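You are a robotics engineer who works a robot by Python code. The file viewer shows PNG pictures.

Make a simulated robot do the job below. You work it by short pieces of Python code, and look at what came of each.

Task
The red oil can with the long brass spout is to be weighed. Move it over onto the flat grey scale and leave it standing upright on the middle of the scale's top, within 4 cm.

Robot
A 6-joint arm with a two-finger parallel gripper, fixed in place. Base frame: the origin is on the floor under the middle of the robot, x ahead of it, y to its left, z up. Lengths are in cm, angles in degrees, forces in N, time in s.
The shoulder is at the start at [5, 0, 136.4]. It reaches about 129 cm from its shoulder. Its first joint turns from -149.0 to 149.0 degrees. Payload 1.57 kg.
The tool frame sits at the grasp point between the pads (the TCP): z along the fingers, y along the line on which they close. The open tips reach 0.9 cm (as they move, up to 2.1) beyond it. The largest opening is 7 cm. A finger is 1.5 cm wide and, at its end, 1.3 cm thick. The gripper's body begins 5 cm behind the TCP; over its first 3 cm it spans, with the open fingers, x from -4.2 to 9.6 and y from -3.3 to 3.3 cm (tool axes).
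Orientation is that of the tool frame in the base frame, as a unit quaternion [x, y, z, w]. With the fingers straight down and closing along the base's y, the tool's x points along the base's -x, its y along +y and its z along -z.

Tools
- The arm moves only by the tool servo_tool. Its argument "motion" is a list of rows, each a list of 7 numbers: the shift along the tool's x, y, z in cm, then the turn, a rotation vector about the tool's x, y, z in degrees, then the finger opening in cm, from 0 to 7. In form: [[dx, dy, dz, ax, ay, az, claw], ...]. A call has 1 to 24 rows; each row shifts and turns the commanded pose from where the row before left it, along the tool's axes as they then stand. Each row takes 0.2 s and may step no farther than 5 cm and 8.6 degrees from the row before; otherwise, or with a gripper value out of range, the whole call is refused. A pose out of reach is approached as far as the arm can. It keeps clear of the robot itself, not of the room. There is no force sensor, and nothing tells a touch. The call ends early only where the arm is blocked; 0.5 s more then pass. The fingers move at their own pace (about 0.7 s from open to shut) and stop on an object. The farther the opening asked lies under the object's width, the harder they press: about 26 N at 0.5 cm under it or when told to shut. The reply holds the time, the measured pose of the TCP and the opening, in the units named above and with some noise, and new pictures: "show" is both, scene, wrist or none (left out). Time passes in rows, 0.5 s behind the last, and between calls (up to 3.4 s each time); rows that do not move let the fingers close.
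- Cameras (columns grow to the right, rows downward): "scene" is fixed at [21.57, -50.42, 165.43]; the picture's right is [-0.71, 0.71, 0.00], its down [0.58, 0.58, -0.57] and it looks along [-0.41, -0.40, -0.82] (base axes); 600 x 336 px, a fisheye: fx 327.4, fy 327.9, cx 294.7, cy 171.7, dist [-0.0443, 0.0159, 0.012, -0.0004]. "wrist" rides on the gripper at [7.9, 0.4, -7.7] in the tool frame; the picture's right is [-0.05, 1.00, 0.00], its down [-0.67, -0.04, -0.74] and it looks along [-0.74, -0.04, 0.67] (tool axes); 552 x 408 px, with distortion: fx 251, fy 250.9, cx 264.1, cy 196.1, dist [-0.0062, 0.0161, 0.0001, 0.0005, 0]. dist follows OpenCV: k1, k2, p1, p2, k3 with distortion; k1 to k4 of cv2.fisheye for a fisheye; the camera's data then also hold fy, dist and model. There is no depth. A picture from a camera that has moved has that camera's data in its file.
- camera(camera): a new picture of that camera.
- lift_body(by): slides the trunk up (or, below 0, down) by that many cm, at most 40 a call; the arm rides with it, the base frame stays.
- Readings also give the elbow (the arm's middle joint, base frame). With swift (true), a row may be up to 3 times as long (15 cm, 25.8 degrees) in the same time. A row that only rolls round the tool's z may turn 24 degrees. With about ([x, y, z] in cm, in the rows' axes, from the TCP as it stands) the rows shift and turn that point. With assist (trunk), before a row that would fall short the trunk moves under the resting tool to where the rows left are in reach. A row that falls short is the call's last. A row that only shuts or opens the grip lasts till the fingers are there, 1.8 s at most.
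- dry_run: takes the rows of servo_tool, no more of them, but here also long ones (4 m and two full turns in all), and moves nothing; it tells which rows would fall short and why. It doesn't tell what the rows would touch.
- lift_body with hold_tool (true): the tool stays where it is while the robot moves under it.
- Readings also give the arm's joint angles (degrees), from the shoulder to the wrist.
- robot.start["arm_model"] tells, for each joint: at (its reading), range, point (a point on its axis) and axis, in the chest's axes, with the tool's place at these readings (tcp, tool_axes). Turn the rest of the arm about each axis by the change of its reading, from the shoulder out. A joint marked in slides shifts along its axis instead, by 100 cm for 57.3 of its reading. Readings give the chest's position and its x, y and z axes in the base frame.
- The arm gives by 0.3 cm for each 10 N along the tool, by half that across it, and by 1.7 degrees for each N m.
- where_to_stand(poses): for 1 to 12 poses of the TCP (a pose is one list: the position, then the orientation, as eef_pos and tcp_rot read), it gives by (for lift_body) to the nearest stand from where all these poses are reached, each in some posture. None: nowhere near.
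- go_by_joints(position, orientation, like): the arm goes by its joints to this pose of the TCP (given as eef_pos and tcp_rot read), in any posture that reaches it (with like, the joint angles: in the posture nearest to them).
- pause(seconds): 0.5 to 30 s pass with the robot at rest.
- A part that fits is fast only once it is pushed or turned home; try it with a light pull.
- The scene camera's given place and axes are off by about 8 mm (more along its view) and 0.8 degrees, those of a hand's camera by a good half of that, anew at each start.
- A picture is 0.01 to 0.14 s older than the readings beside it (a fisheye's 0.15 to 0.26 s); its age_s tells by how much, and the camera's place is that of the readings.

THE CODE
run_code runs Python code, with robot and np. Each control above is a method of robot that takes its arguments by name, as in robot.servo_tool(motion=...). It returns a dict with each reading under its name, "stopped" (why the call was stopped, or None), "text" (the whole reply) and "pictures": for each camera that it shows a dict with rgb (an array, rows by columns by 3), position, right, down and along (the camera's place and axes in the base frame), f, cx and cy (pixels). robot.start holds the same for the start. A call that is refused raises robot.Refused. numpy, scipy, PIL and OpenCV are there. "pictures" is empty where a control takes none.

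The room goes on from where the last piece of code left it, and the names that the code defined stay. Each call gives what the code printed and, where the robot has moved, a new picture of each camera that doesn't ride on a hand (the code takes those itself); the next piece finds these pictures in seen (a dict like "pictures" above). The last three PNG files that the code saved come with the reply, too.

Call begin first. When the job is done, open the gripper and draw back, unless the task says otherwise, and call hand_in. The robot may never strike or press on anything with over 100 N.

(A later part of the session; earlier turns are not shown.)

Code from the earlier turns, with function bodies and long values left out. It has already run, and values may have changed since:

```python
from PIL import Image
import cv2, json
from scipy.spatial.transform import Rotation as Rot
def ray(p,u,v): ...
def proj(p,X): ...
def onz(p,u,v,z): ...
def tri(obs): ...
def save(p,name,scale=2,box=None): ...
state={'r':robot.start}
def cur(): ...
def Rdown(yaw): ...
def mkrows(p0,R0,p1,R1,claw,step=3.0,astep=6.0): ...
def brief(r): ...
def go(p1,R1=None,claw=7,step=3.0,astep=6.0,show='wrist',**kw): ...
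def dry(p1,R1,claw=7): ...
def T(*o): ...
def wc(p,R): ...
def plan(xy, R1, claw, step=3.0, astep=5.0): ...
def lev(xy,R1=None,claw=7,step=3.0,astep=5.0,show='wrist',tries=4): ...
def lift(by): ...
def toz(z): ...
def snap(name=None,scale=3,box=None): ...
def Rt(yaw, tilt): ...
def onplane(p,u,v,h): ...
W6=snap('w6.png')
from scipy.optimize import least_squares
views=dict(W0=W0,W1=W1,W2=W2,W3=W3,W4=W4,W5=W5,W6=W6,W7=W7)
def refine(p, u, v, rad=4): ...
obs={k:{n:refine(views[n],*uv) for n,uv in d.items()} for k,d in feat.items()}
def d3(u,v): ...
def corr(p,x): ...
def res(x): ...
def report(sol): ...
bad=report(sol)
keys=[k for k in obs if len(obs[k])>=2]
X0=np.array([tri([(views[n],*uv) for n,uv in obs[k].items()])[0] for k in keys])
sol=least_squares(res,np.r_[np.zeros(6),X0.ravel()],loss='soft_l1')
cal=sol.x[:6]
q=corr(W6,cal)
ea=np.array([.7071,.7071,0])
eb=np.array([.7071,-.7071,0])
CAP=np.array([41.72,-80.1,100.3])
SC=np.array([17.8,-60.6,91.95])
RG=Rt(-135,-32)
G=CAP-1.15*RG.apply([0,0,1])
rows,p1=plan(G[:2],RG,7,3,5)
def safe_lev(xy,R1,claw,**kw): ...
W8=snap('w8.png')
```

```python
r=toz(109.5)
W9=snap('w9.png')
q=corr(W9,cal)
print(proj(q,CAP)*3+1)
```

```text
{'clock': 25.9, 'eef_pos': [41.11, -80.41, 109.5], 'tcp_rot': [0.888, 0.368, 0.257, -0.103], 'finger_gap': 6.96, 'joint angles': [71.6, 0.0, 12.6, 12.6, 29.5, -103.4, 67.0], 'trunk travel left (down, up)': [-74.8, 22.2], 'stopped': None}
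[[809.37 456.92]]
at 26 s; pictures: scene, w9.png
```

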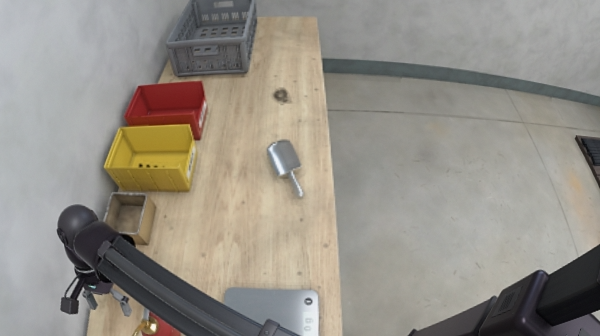

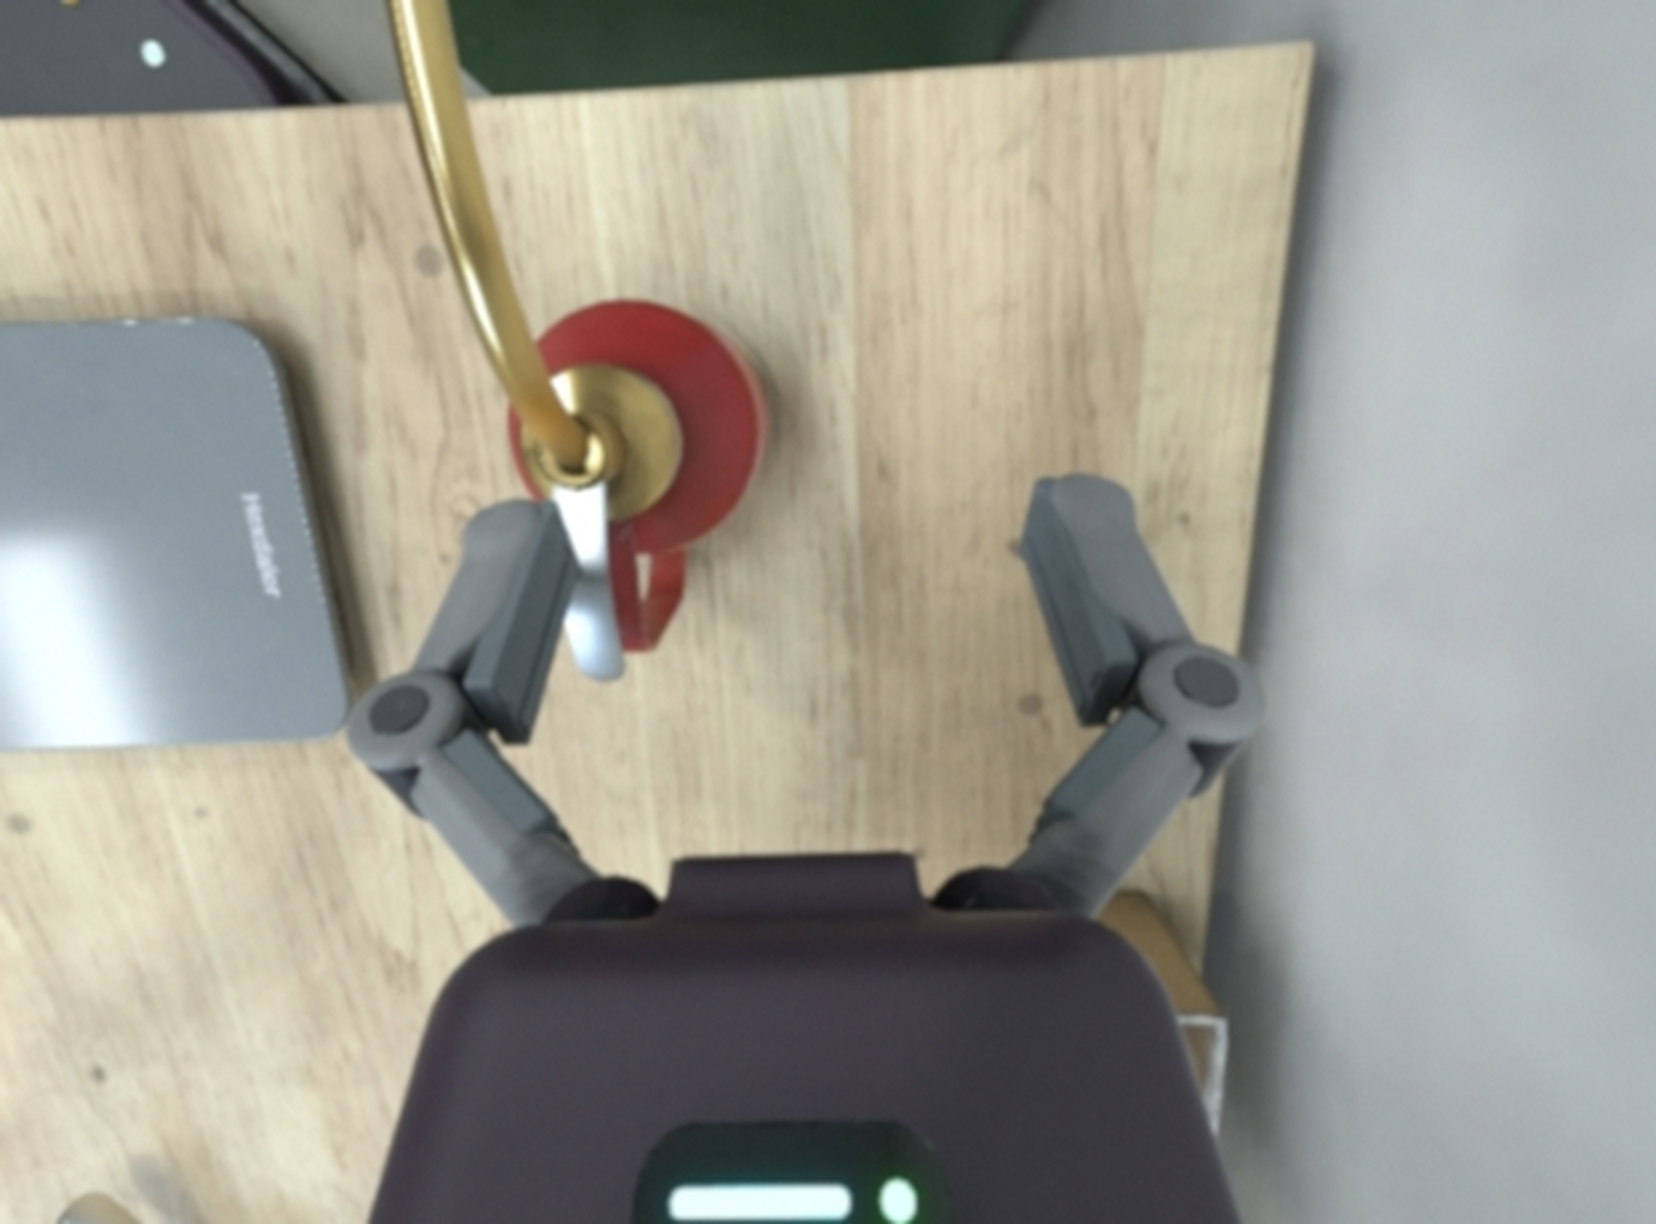

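```python
print(r['text'])
r=robot.pause(seconds=2.0); state['r']=r; brief(r)
W10=snap('w10.png')
print('before',onz(corr(W8,cal),*d3(822,430),101.0),'now',onz(corr(W9,cal),*d3(602,442),101.0))
print('knot check',onz(corr(W9,cal),*d3(429,261),90.0),onz(corr(W8,cal),*d3(522,287),90.0))
print('diff',np.abs(W10['rgb'].astype(float)-W9['rgb']).mean())
```

```text
clock: 25.9
eef_pos: [41.11, -80.41, 109.5]
tcp_rot: [0.888, 0.368, 0.257, -0.103]
finger_gap: 6.96
joint angles: [71.6, 0.0, 12.6, 12.6, 29.5, -103.4, 67.0]
elbow: [30.88, -77.68, 125.24]
trunk travel left (down, up): [-74.8, 22.2]
chest position: [-0.02, 0.07, 125.26]
chest axes: [[1.0, 0.0, 0.0002], [0.0, 1.0, -0.0001], [-0.0002, 0.0001, 1.0]]
{'clock': 27.9, 'eef_pos': [41.12, -80.43, 109.48], 'tcp_rot': [0.888, 0.367, 0.257, -0.102], 'finger_gap': 6.96, 'joint angles': [71.6, 0.0, 12.6, 12.6, 29.5, -103.4, 67.0], 'trunk travel left (down, up)': [-74.8, 22.2], 'stopped': None}
before [ 42.14 -80.27 101.  ] now [ 38.53 -75.92 101.  ]
knot check [ 36.82 -65.45  90.  ] [ 36.91 -65.2   90.  ]
diff 1.2299436984938903
at 28 s; pictures: scene, w10.png
```

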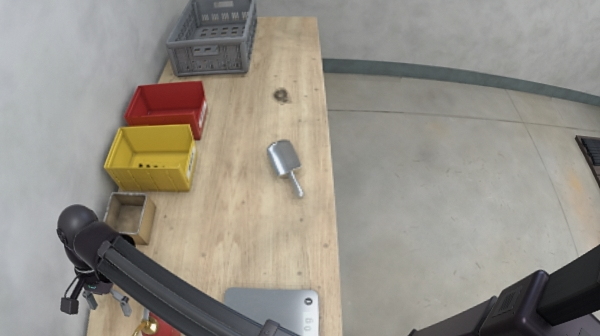

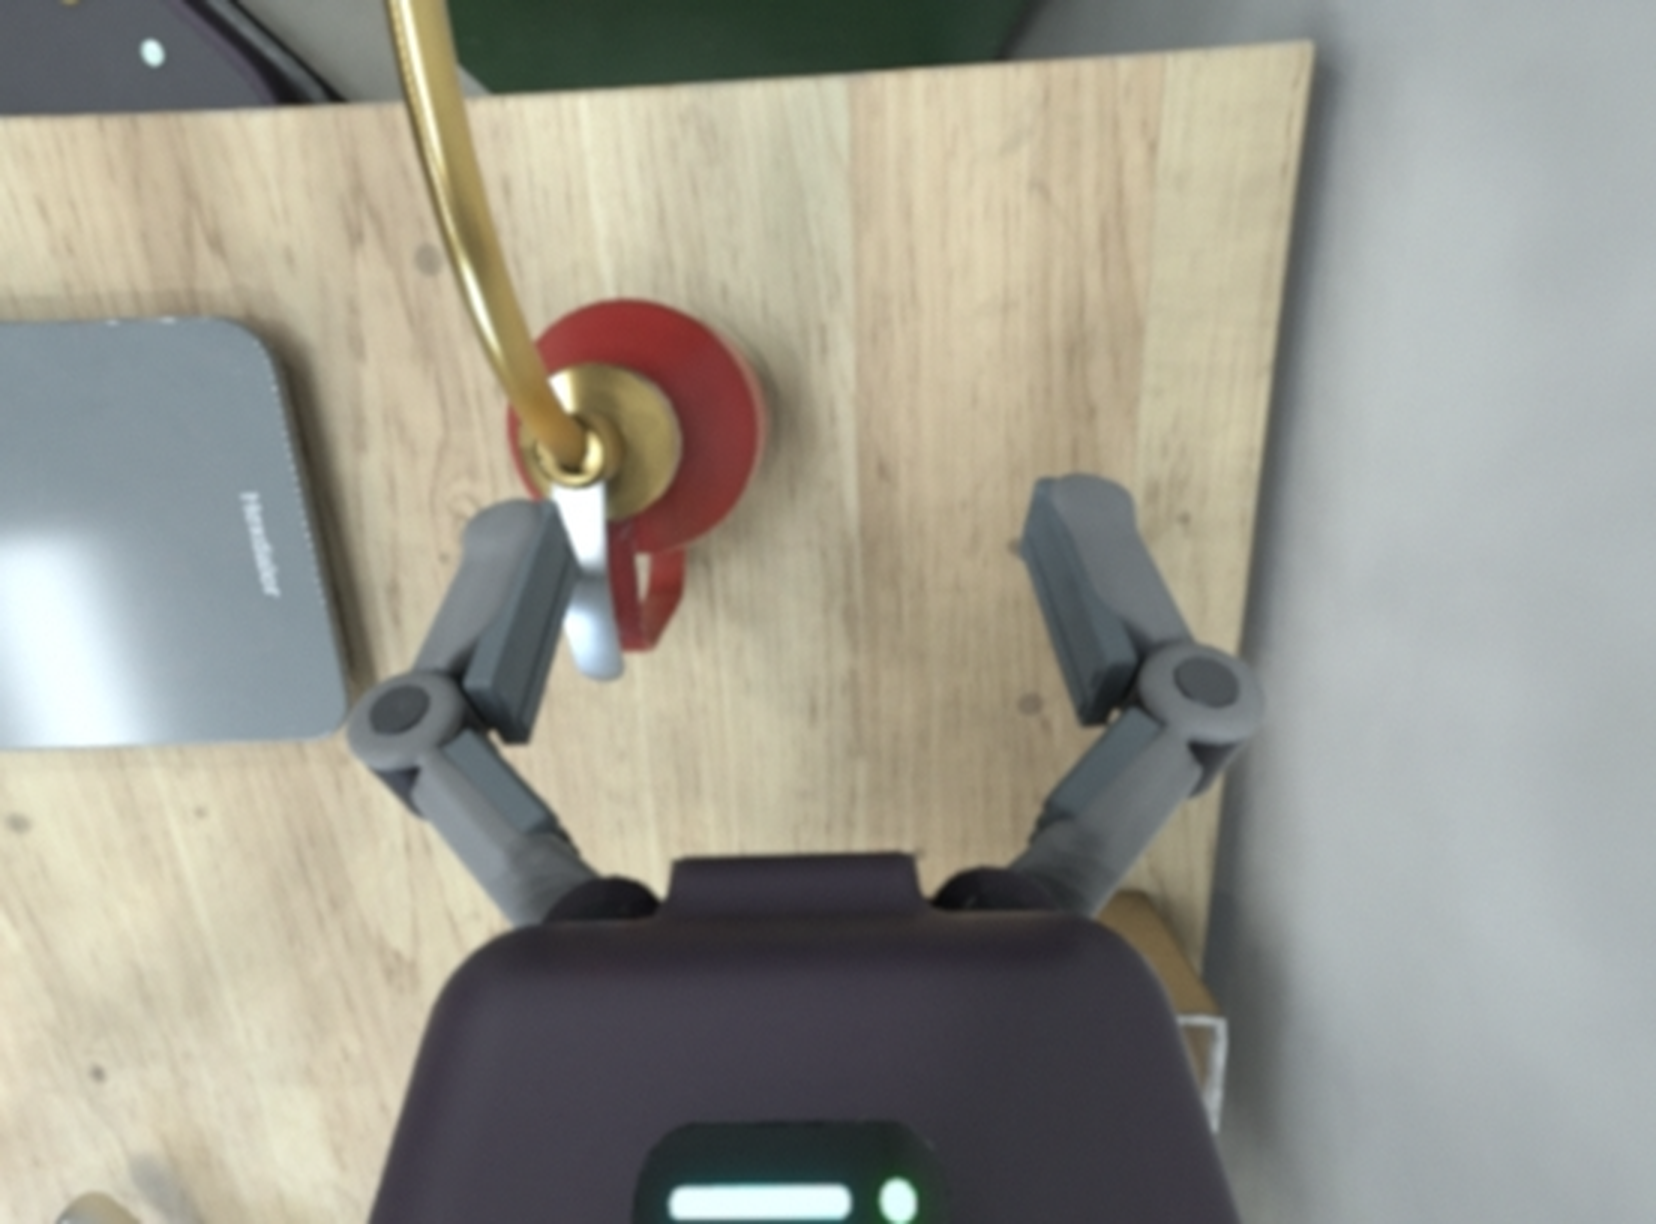

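```python
CAP=np.array([38.53,-75.92,100.3]); G=CAP-1.15*RG.apply([0,0,1])
r=lift(3)
r=safe_lev(G[:2],RG,7,step=2)
W11=snap('w11.png')
def overlay(p,name,cap,h=45):
    q=corr(p,cal); im=cv2.resize(p['rgb'],None,fx=3,fy=3,interpolation=cv2.INTER_CUBIC).copy()
    th=np.linspace(0,2*np.pi,25)
    for rad,dz in ((1.95,.65),(3.88,-4.0)):
        for u,v in proj(q,np.c_[cap[0]+rad*np.cos(th),cap[1]+rad*np.sin(th),np.full(25,cap[2]+dz)])*3+1: cv2.circle(im,(int(u),int(v)),2,(0,255,255),-1)
    e=np.array([np.cos(np.radians(h)),np.sin(np.radians(h)),0])
    for s,dz in ((0.35,3.0),(1.27,4.8),(2.73,6.3),(5,7.5),(-2.5,2.65),(-5.8,1.5)):
        u,v=proj(q,cap+s*e+[0,0,dz])[0]*3+1; cv2.circle(im,(int(u),int(v)),3,(0,0,255),-1)
    Image.fromarray(im).save(name)
overlay(W11,'w11.png',CAP)
```

```text
{'clock': 28.9, 'eef_pos': [41.22, -80.53, 112.5], 'tcp_rot': [0.888, 0.367, 0.257, -0.102], 'finger_gap': 6.96, 'joint angles': [71.6, 0.0, 12.6, 12.6, 29.4, -103.4, 67.0], 'trunk travel left (down, up)': [-77.8, 19.2], 'stopped': None}
3 [ 38.1  -76.35 112.48] every row is in reach
{'clock': 30.3, 'eef_pos': [38.02, -76.2, 112.57], 'tcp_rot': [0.888, 0.367, 0.255, -0.107], 'finger_gap': 6.96, 'joint angles': [72.6, 0.0, 11.2, 11.2, 29.0, -104.3, 66.3], 'trunk travel left (down, up)': [-77.8, 19.2], 'stopped': None}
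at 30 s; pictures: scene, w11.png
```

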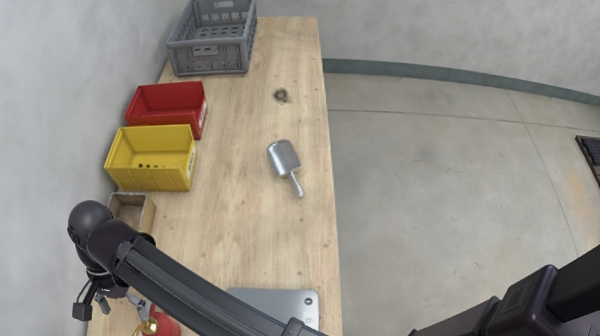

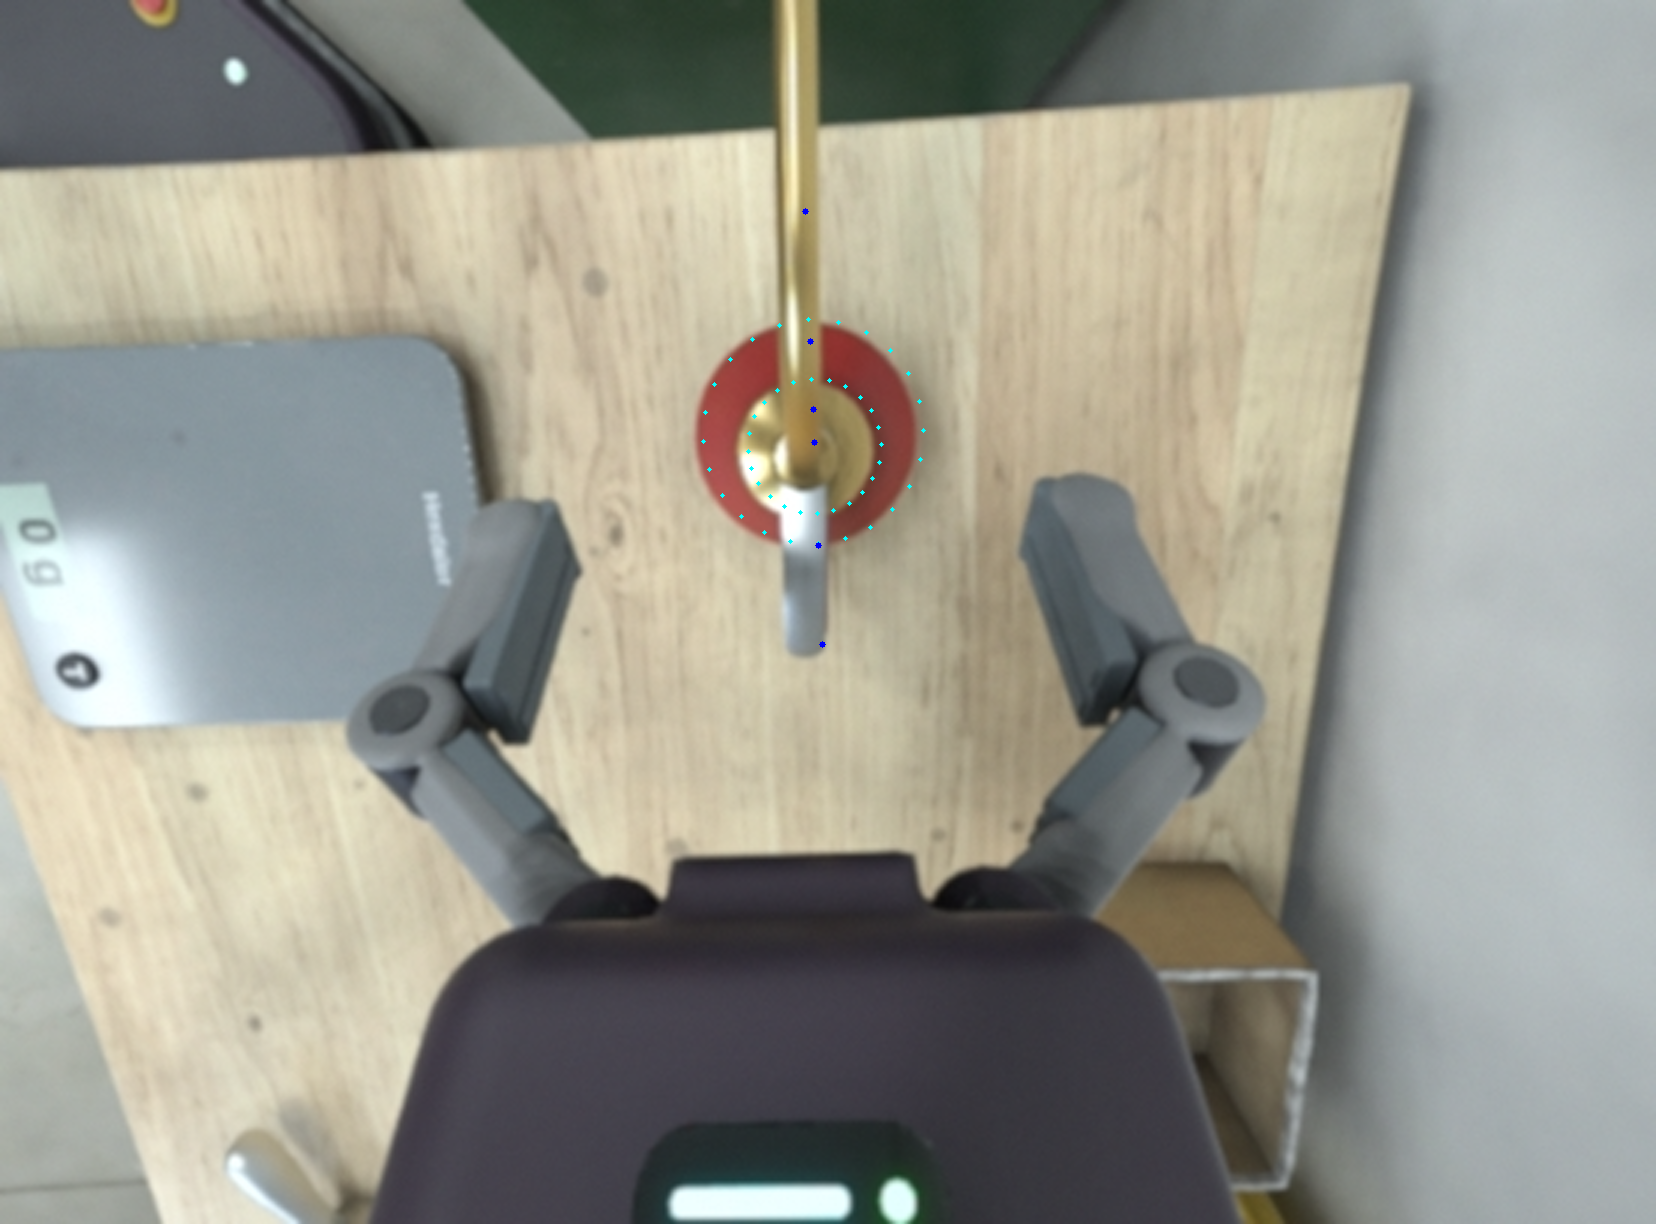

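```python
c=onz(corr(W11,cal),*d3(806,449),100.95); print(c); CAP=np.array([c[0],c[1],100.3])
r=toz(106)
W12=snap(); overlay(W12,'w12.png',CAP)
p0,R0=cur(); print('cap in tool when at grasp height',R0.inv().apply(CAP-[p0[0],p0[1],101.28]))
```

```text
[ 38.34 -75.76 100.95]
{'clock': 31.4, 'eef_pos': [37.98, -76.1, 105.79], 'tcp_rot': [0.888, 0.367, 0.255, -0.107], 'finger_gap': 6.96, 'joint angles': [72.6, 0.0, 11.2, 11.2, 29.0, -104.3, 66.3], 'trunk travel left (down, up)': [-71.2, 25.8], 'stopped': None}
cap in tool when at grasp height [-0.1   0.02  1.09]
at 31 s; pictures: scene, w12.png
```

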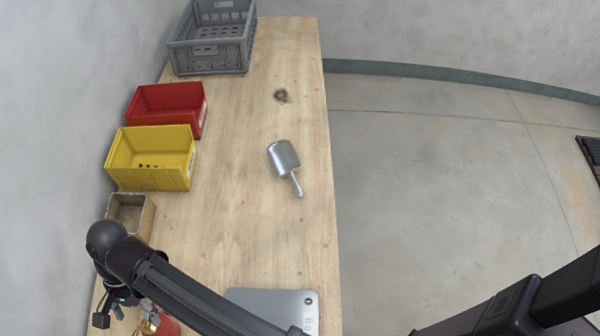

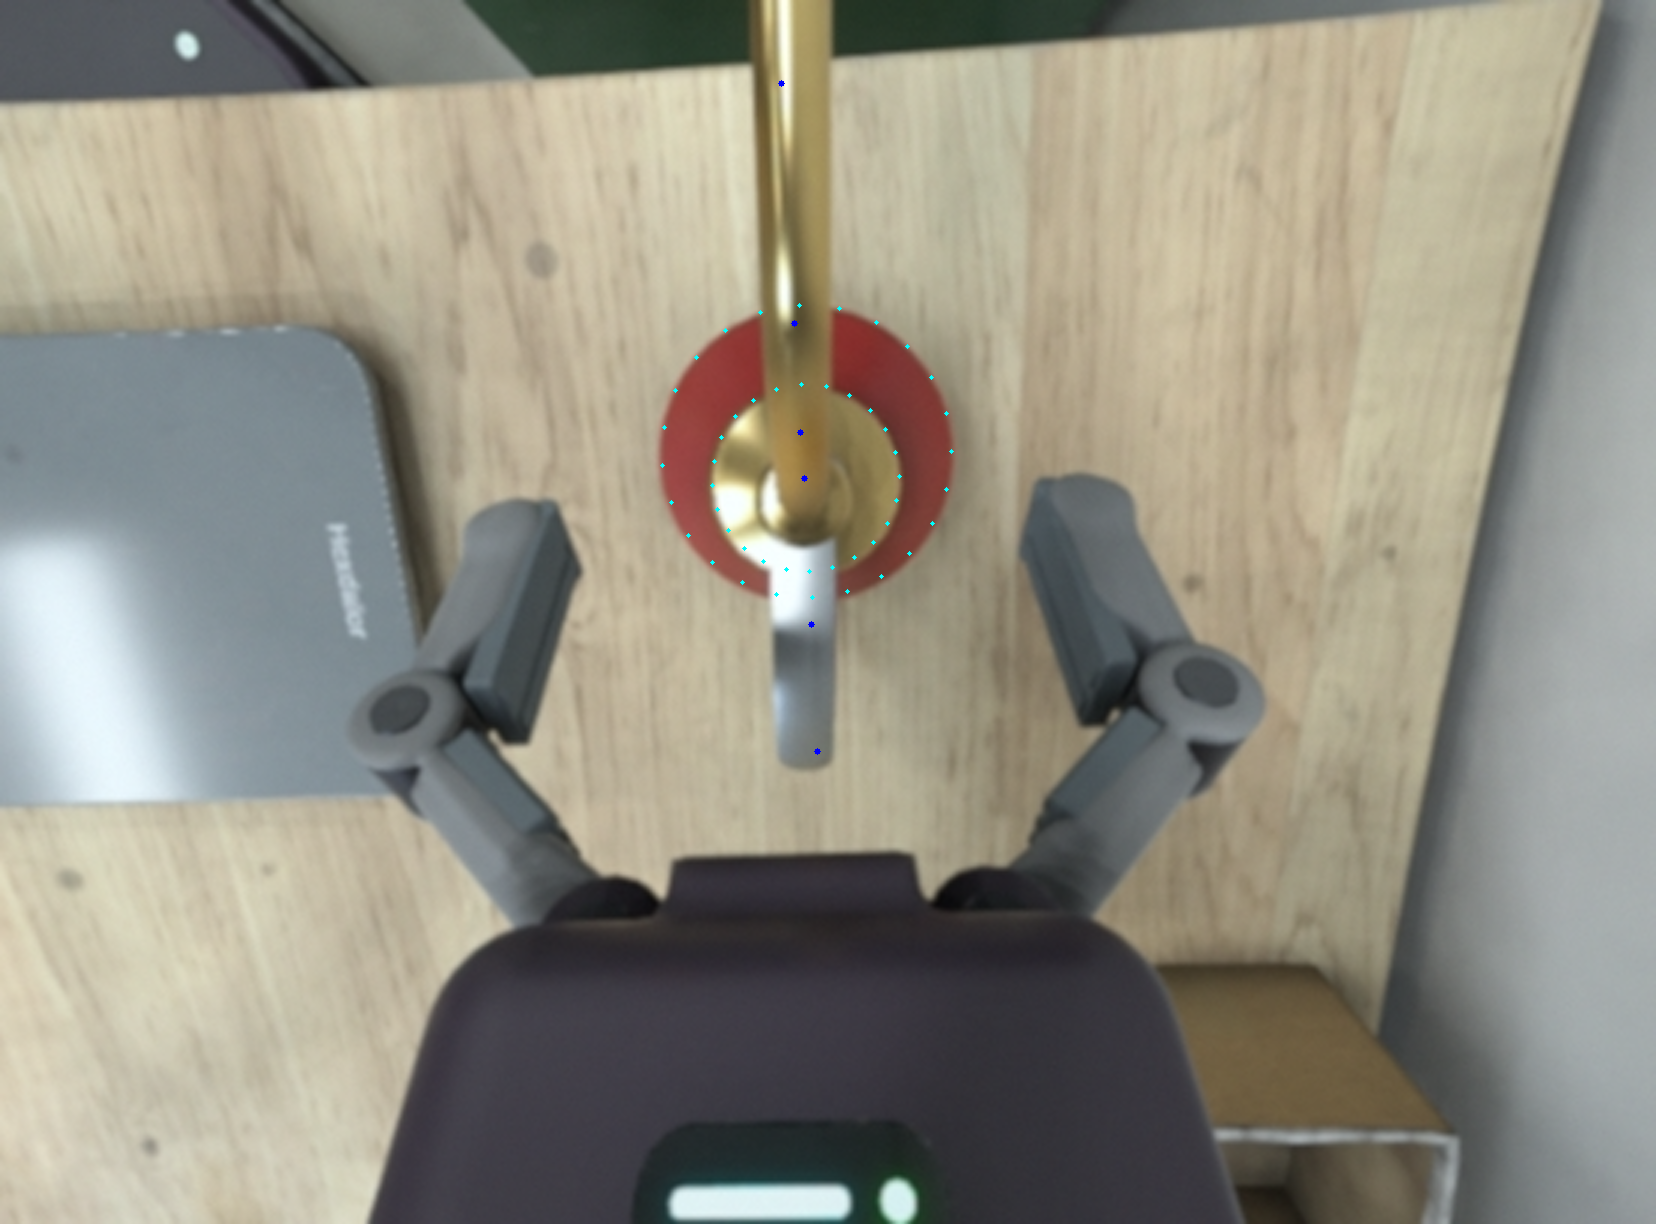

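```python
r=toz(103)
W13=snap(); overlay(W13,'w13.png',CAP)
r=toz(101.35)
r=robot.servo_tool(motion=[[0,0,0,0,0,0,5.2]]); state['r']=r; brief(r)
W14=snap(); overlay(W14,'w14.png',CAP)
p0,R0=cur(); print('cap in tool',R0.inv().apply(CAP-p0))
```

```text
{'clock': 32.4, 'eef_pos': [37.86, -76.1, 103.17], 'tcp_rot': [0.888, 0.367, 0.255, -0.107], 'finger_gap': 6.96, 'joint angles': [72.6, 0.0, 11.2, 11.2, 29.0, -104.3, 66.3], 'trunk travel left (down, up)': [-68.4, 28.6], 'stopped': None}
{'clock': 33.3, 'eef_pos': [37.94, -75.98, 101.36], 'tcp_rot': [0.888, 0.367, 0.255, -0.107], 'finger_gap': 6.96, 'joint angles': [72.6, 0.0, 11.2, 11.2, 29.0, -104.3, 66.3], 'trunk travel left (down, up)': [-66.6, 30.4], 'stopped': None}
{'clock': 33.8, 'eef_pos': [37.93, -75.98, 101.35], 'tcp_rot': [0.888, 0.367, 0.254, -0.107], 'finger_gap': 5.16, 'joint angles': [72.6, 0.0, 11.2, 11.2, 29.0, -104.3, 66.3], 'trunk travel left (down, up)': [-66.6, 30.4], 'stopped': None}
cap in tool [-0.18  0.14  1.13]
at 34 s; pictures: scene, w13.png, w14.png
```

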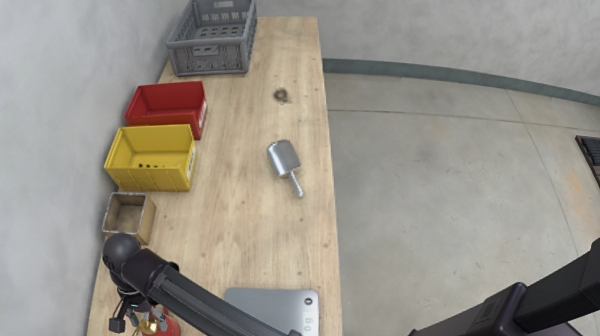

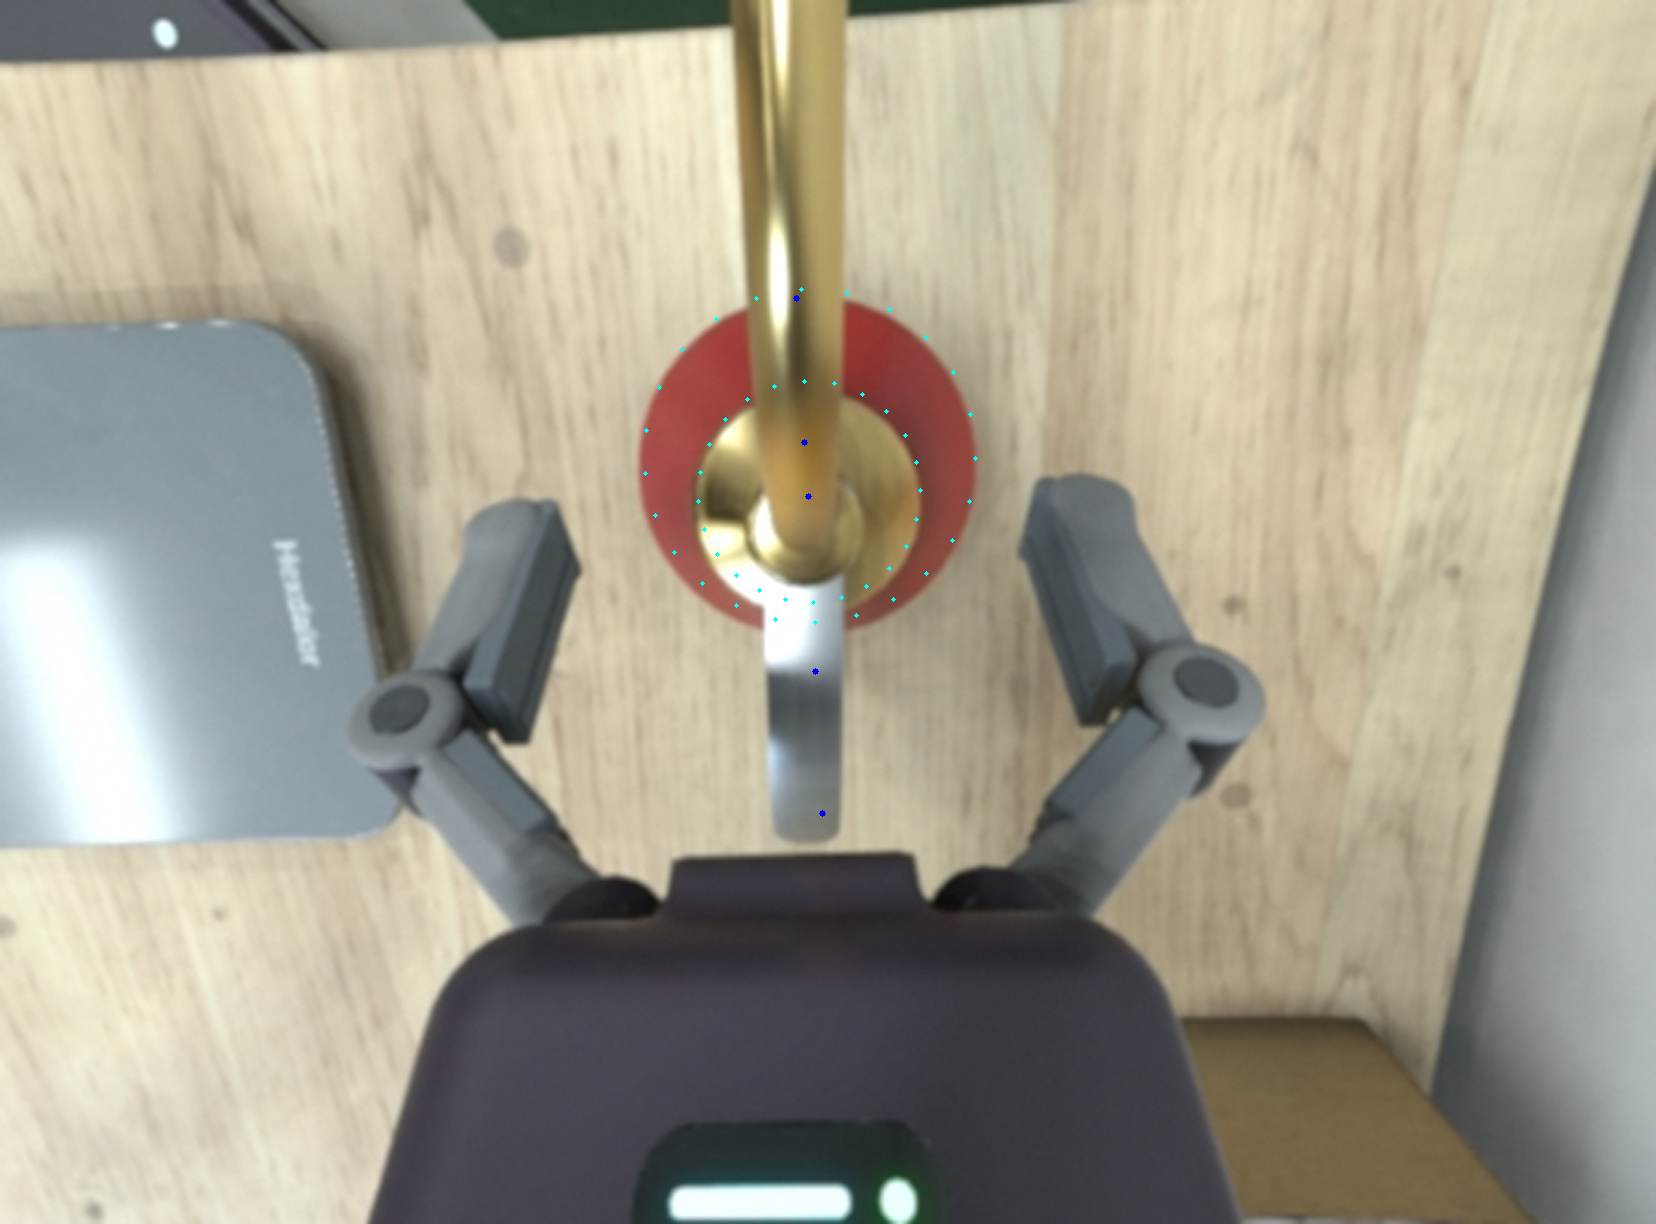

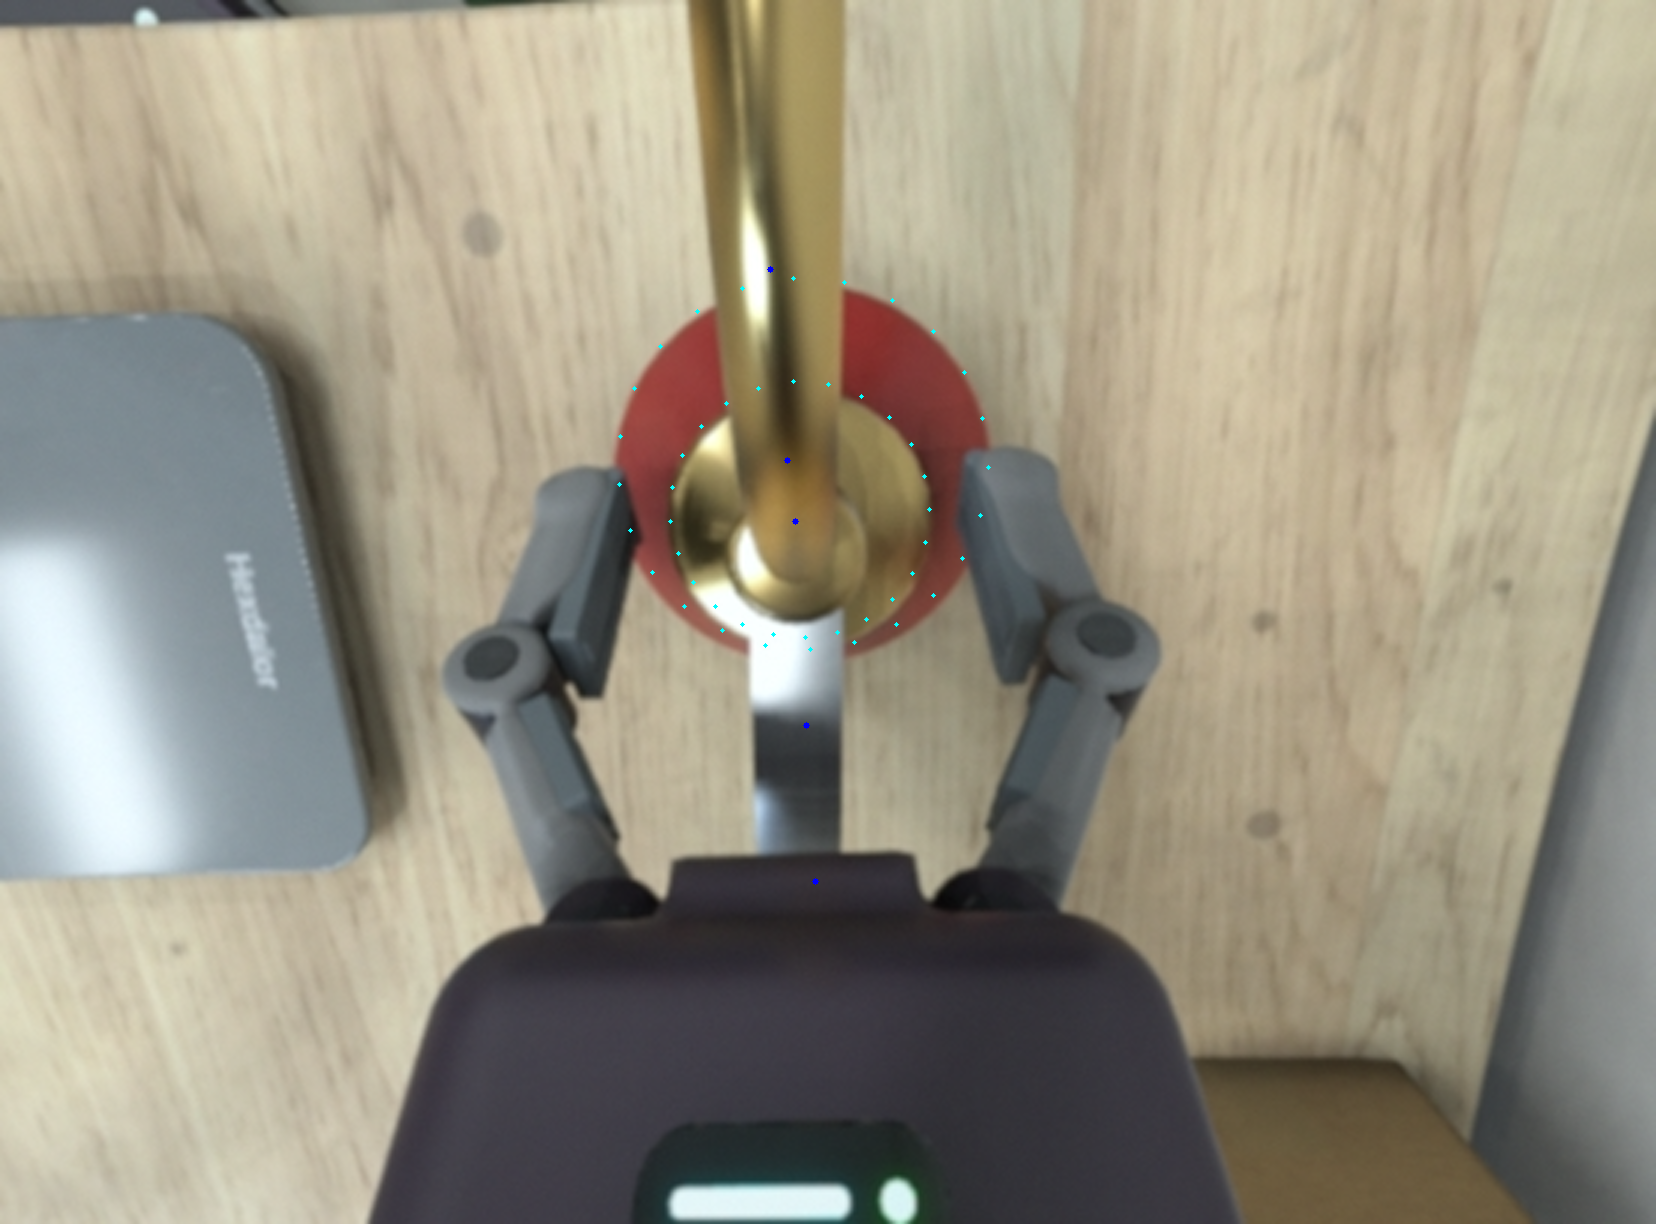

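```python
r=robot.servo_tool(motion=[[0,0,0,0,0,0,4.3],[0,0,0,0,0,0,4.3],[0,0,0,0,0,0,3.0],[0,0,0,0,0,0,3.0]]); state['r']=r; brief(r)
W15=snap(); overlay(W15,'w15.png',CAP)
PG,RGm=cur()
```

```text
{'clock': 35.2, 'eef_pos': [37.99, -75.95, 101.36], 'tcp_rot': [0.889, 0.367, 0.254, -0.106], 'finger_gap': 3.97, 'joint angles': [72.6, 0.0, 11.2, 11.2, 29.0, -104.2, 66.3], 'trunk travel left (down, up)': [-66.6, 30.4], 'stopped': None}
at 35 s; pictures: scene, w15.png
```

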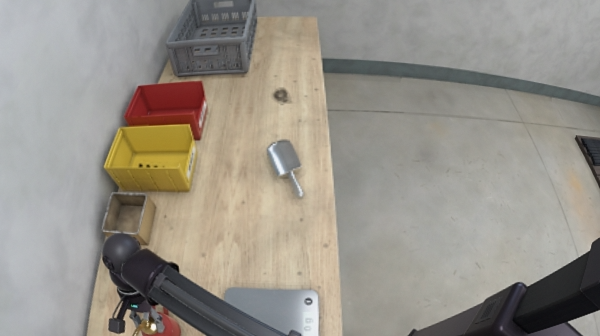

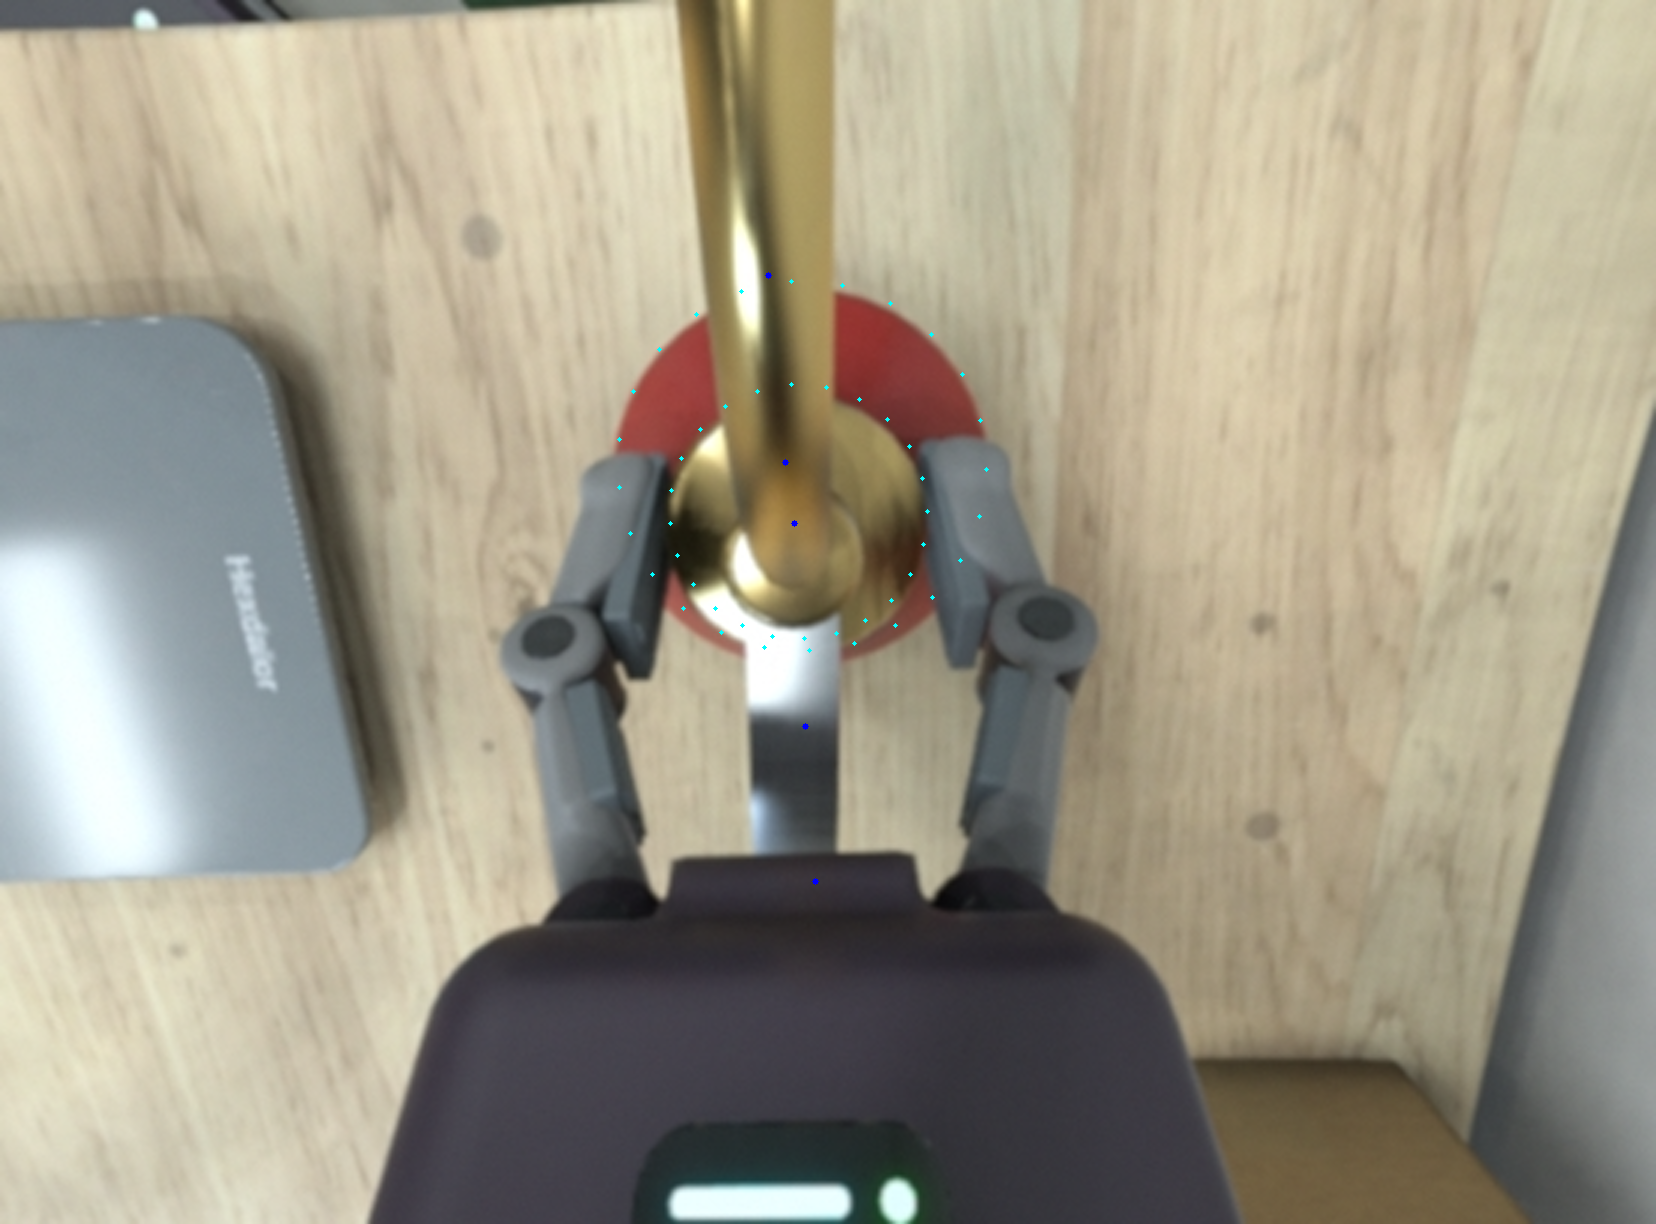

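```python
capT=RGm.inv().apply(CAP-PG)
def heldcap():
    p,R=cur(); return p+R.apply(capT)
r=lift(1.0)
r=robot.pause(seconds=1.0); state['r']=r; brief(r)
W16=snap(); overlay(W16,'w16.png',heldcap())
```

```text
{'clock': 36.1, 'eef_pos': [37.96, -76.23, 102.37], 'tcp_rot': [0.888, 0.367, 0.254, -0.107], 'finger_gap': 3.97, 'joint angles': [72.6, 0.0, 11.2, 11.2, 28.9, -104.3, 66.3], 'trunk travel left (down, up)': [-67.6, 29.4], 'stopped': None}
{'clock': 37.1, 'eef_pos': [37.97, -76.23, 102.35], 'tcp_rot': [0.888, 0.367, 0.254, -0.107], 'finger_gap': 3.97, 'joint angles': [72.6, 0.0, 11.2, 11.2, 28.9, -104.3, 66.3], 'trunk travel left (down, up)': [-67.6, 29.4], 'stopped': None}
at 37 s; pictures: scene, w16.png
```

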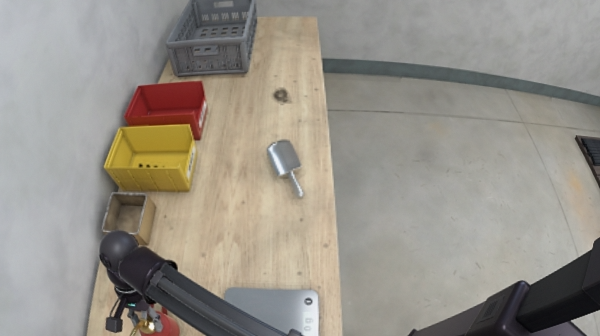

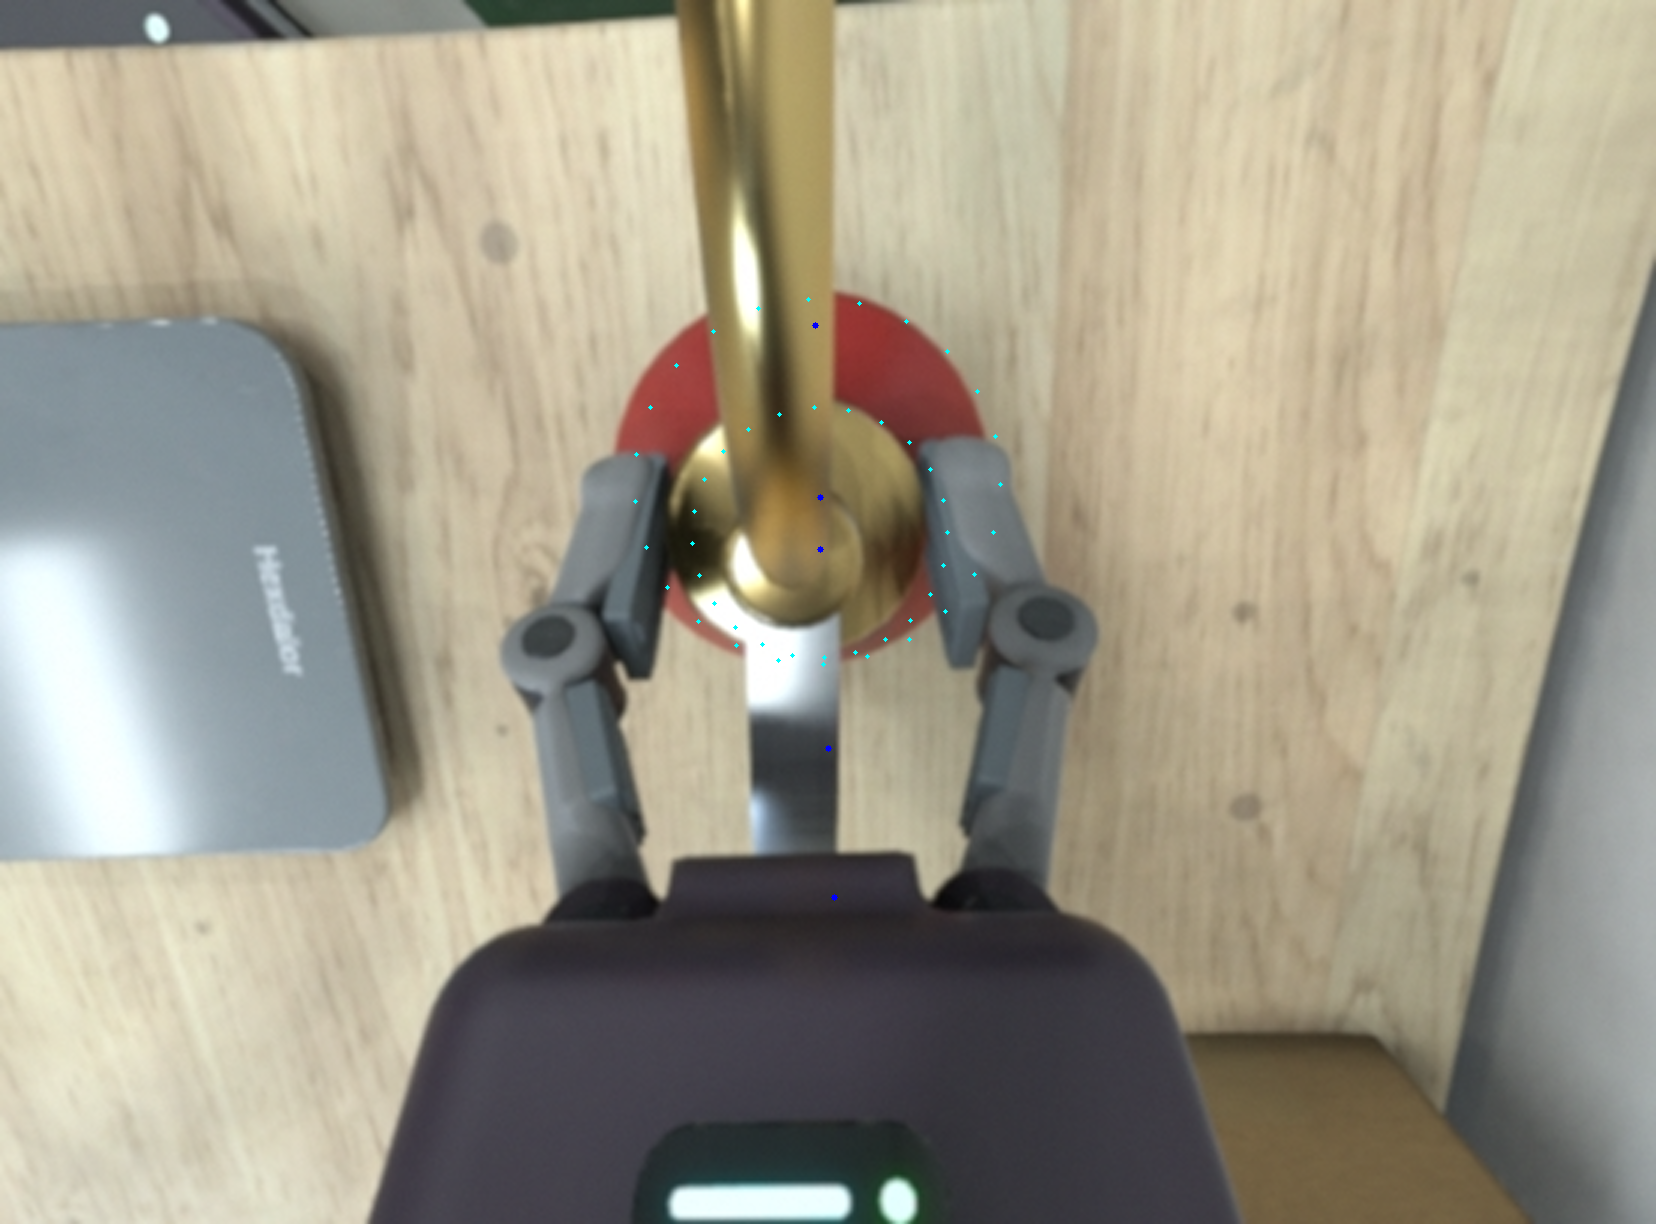

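```python
r=lift(4.0)
RP=Rot.from_euler('z',-8,degrees=True)*RG
tgt=SC-RP.apply(capT)-0.3*np.array([np.cos(np.radians(37)),np.sin(np.radians(37)),0]); print(tgt)
r=safe_lev(tgt[:2],RP,3.0,step=1.2,astep=2)
W17=snap('w17.png'); print(heldcap())
```

```text
{'clock': 38.0, 'eef_pos': [38.06, -76.16, 106.46], 'tcp_rot': [0.888, 0.367, 0.254, -0.107], 'finger_gap': 3.97, 'joint angles': [72.6, 0.0, 11.2, 11.2, 28.9, -104.2, 66.3], 'trunk travel left (down, up)': [-71.6, 25.4], 'stopped': None}
[ 17.18 -60.92  93.01]
23 [ 17.18 -60.92 106.46] every row is in reach
{'clock': 43.0, 'eef_pos': [17.14, -60.96, 106.43], 'tcp_rot': [0.911, 0.307, 0.26, -0.089], 'finger_gap': 3.97, 'joint angles': [86.3, 0.0, 5.4, 5.4, 27.3, -106.9, 60.7], 'trunk travel left (down, up)': [-71.6, 25.4], 'stopped': None}
[ 17.51 -60.82 105.37]
at 43 s; pictures: scene, w17.png
```

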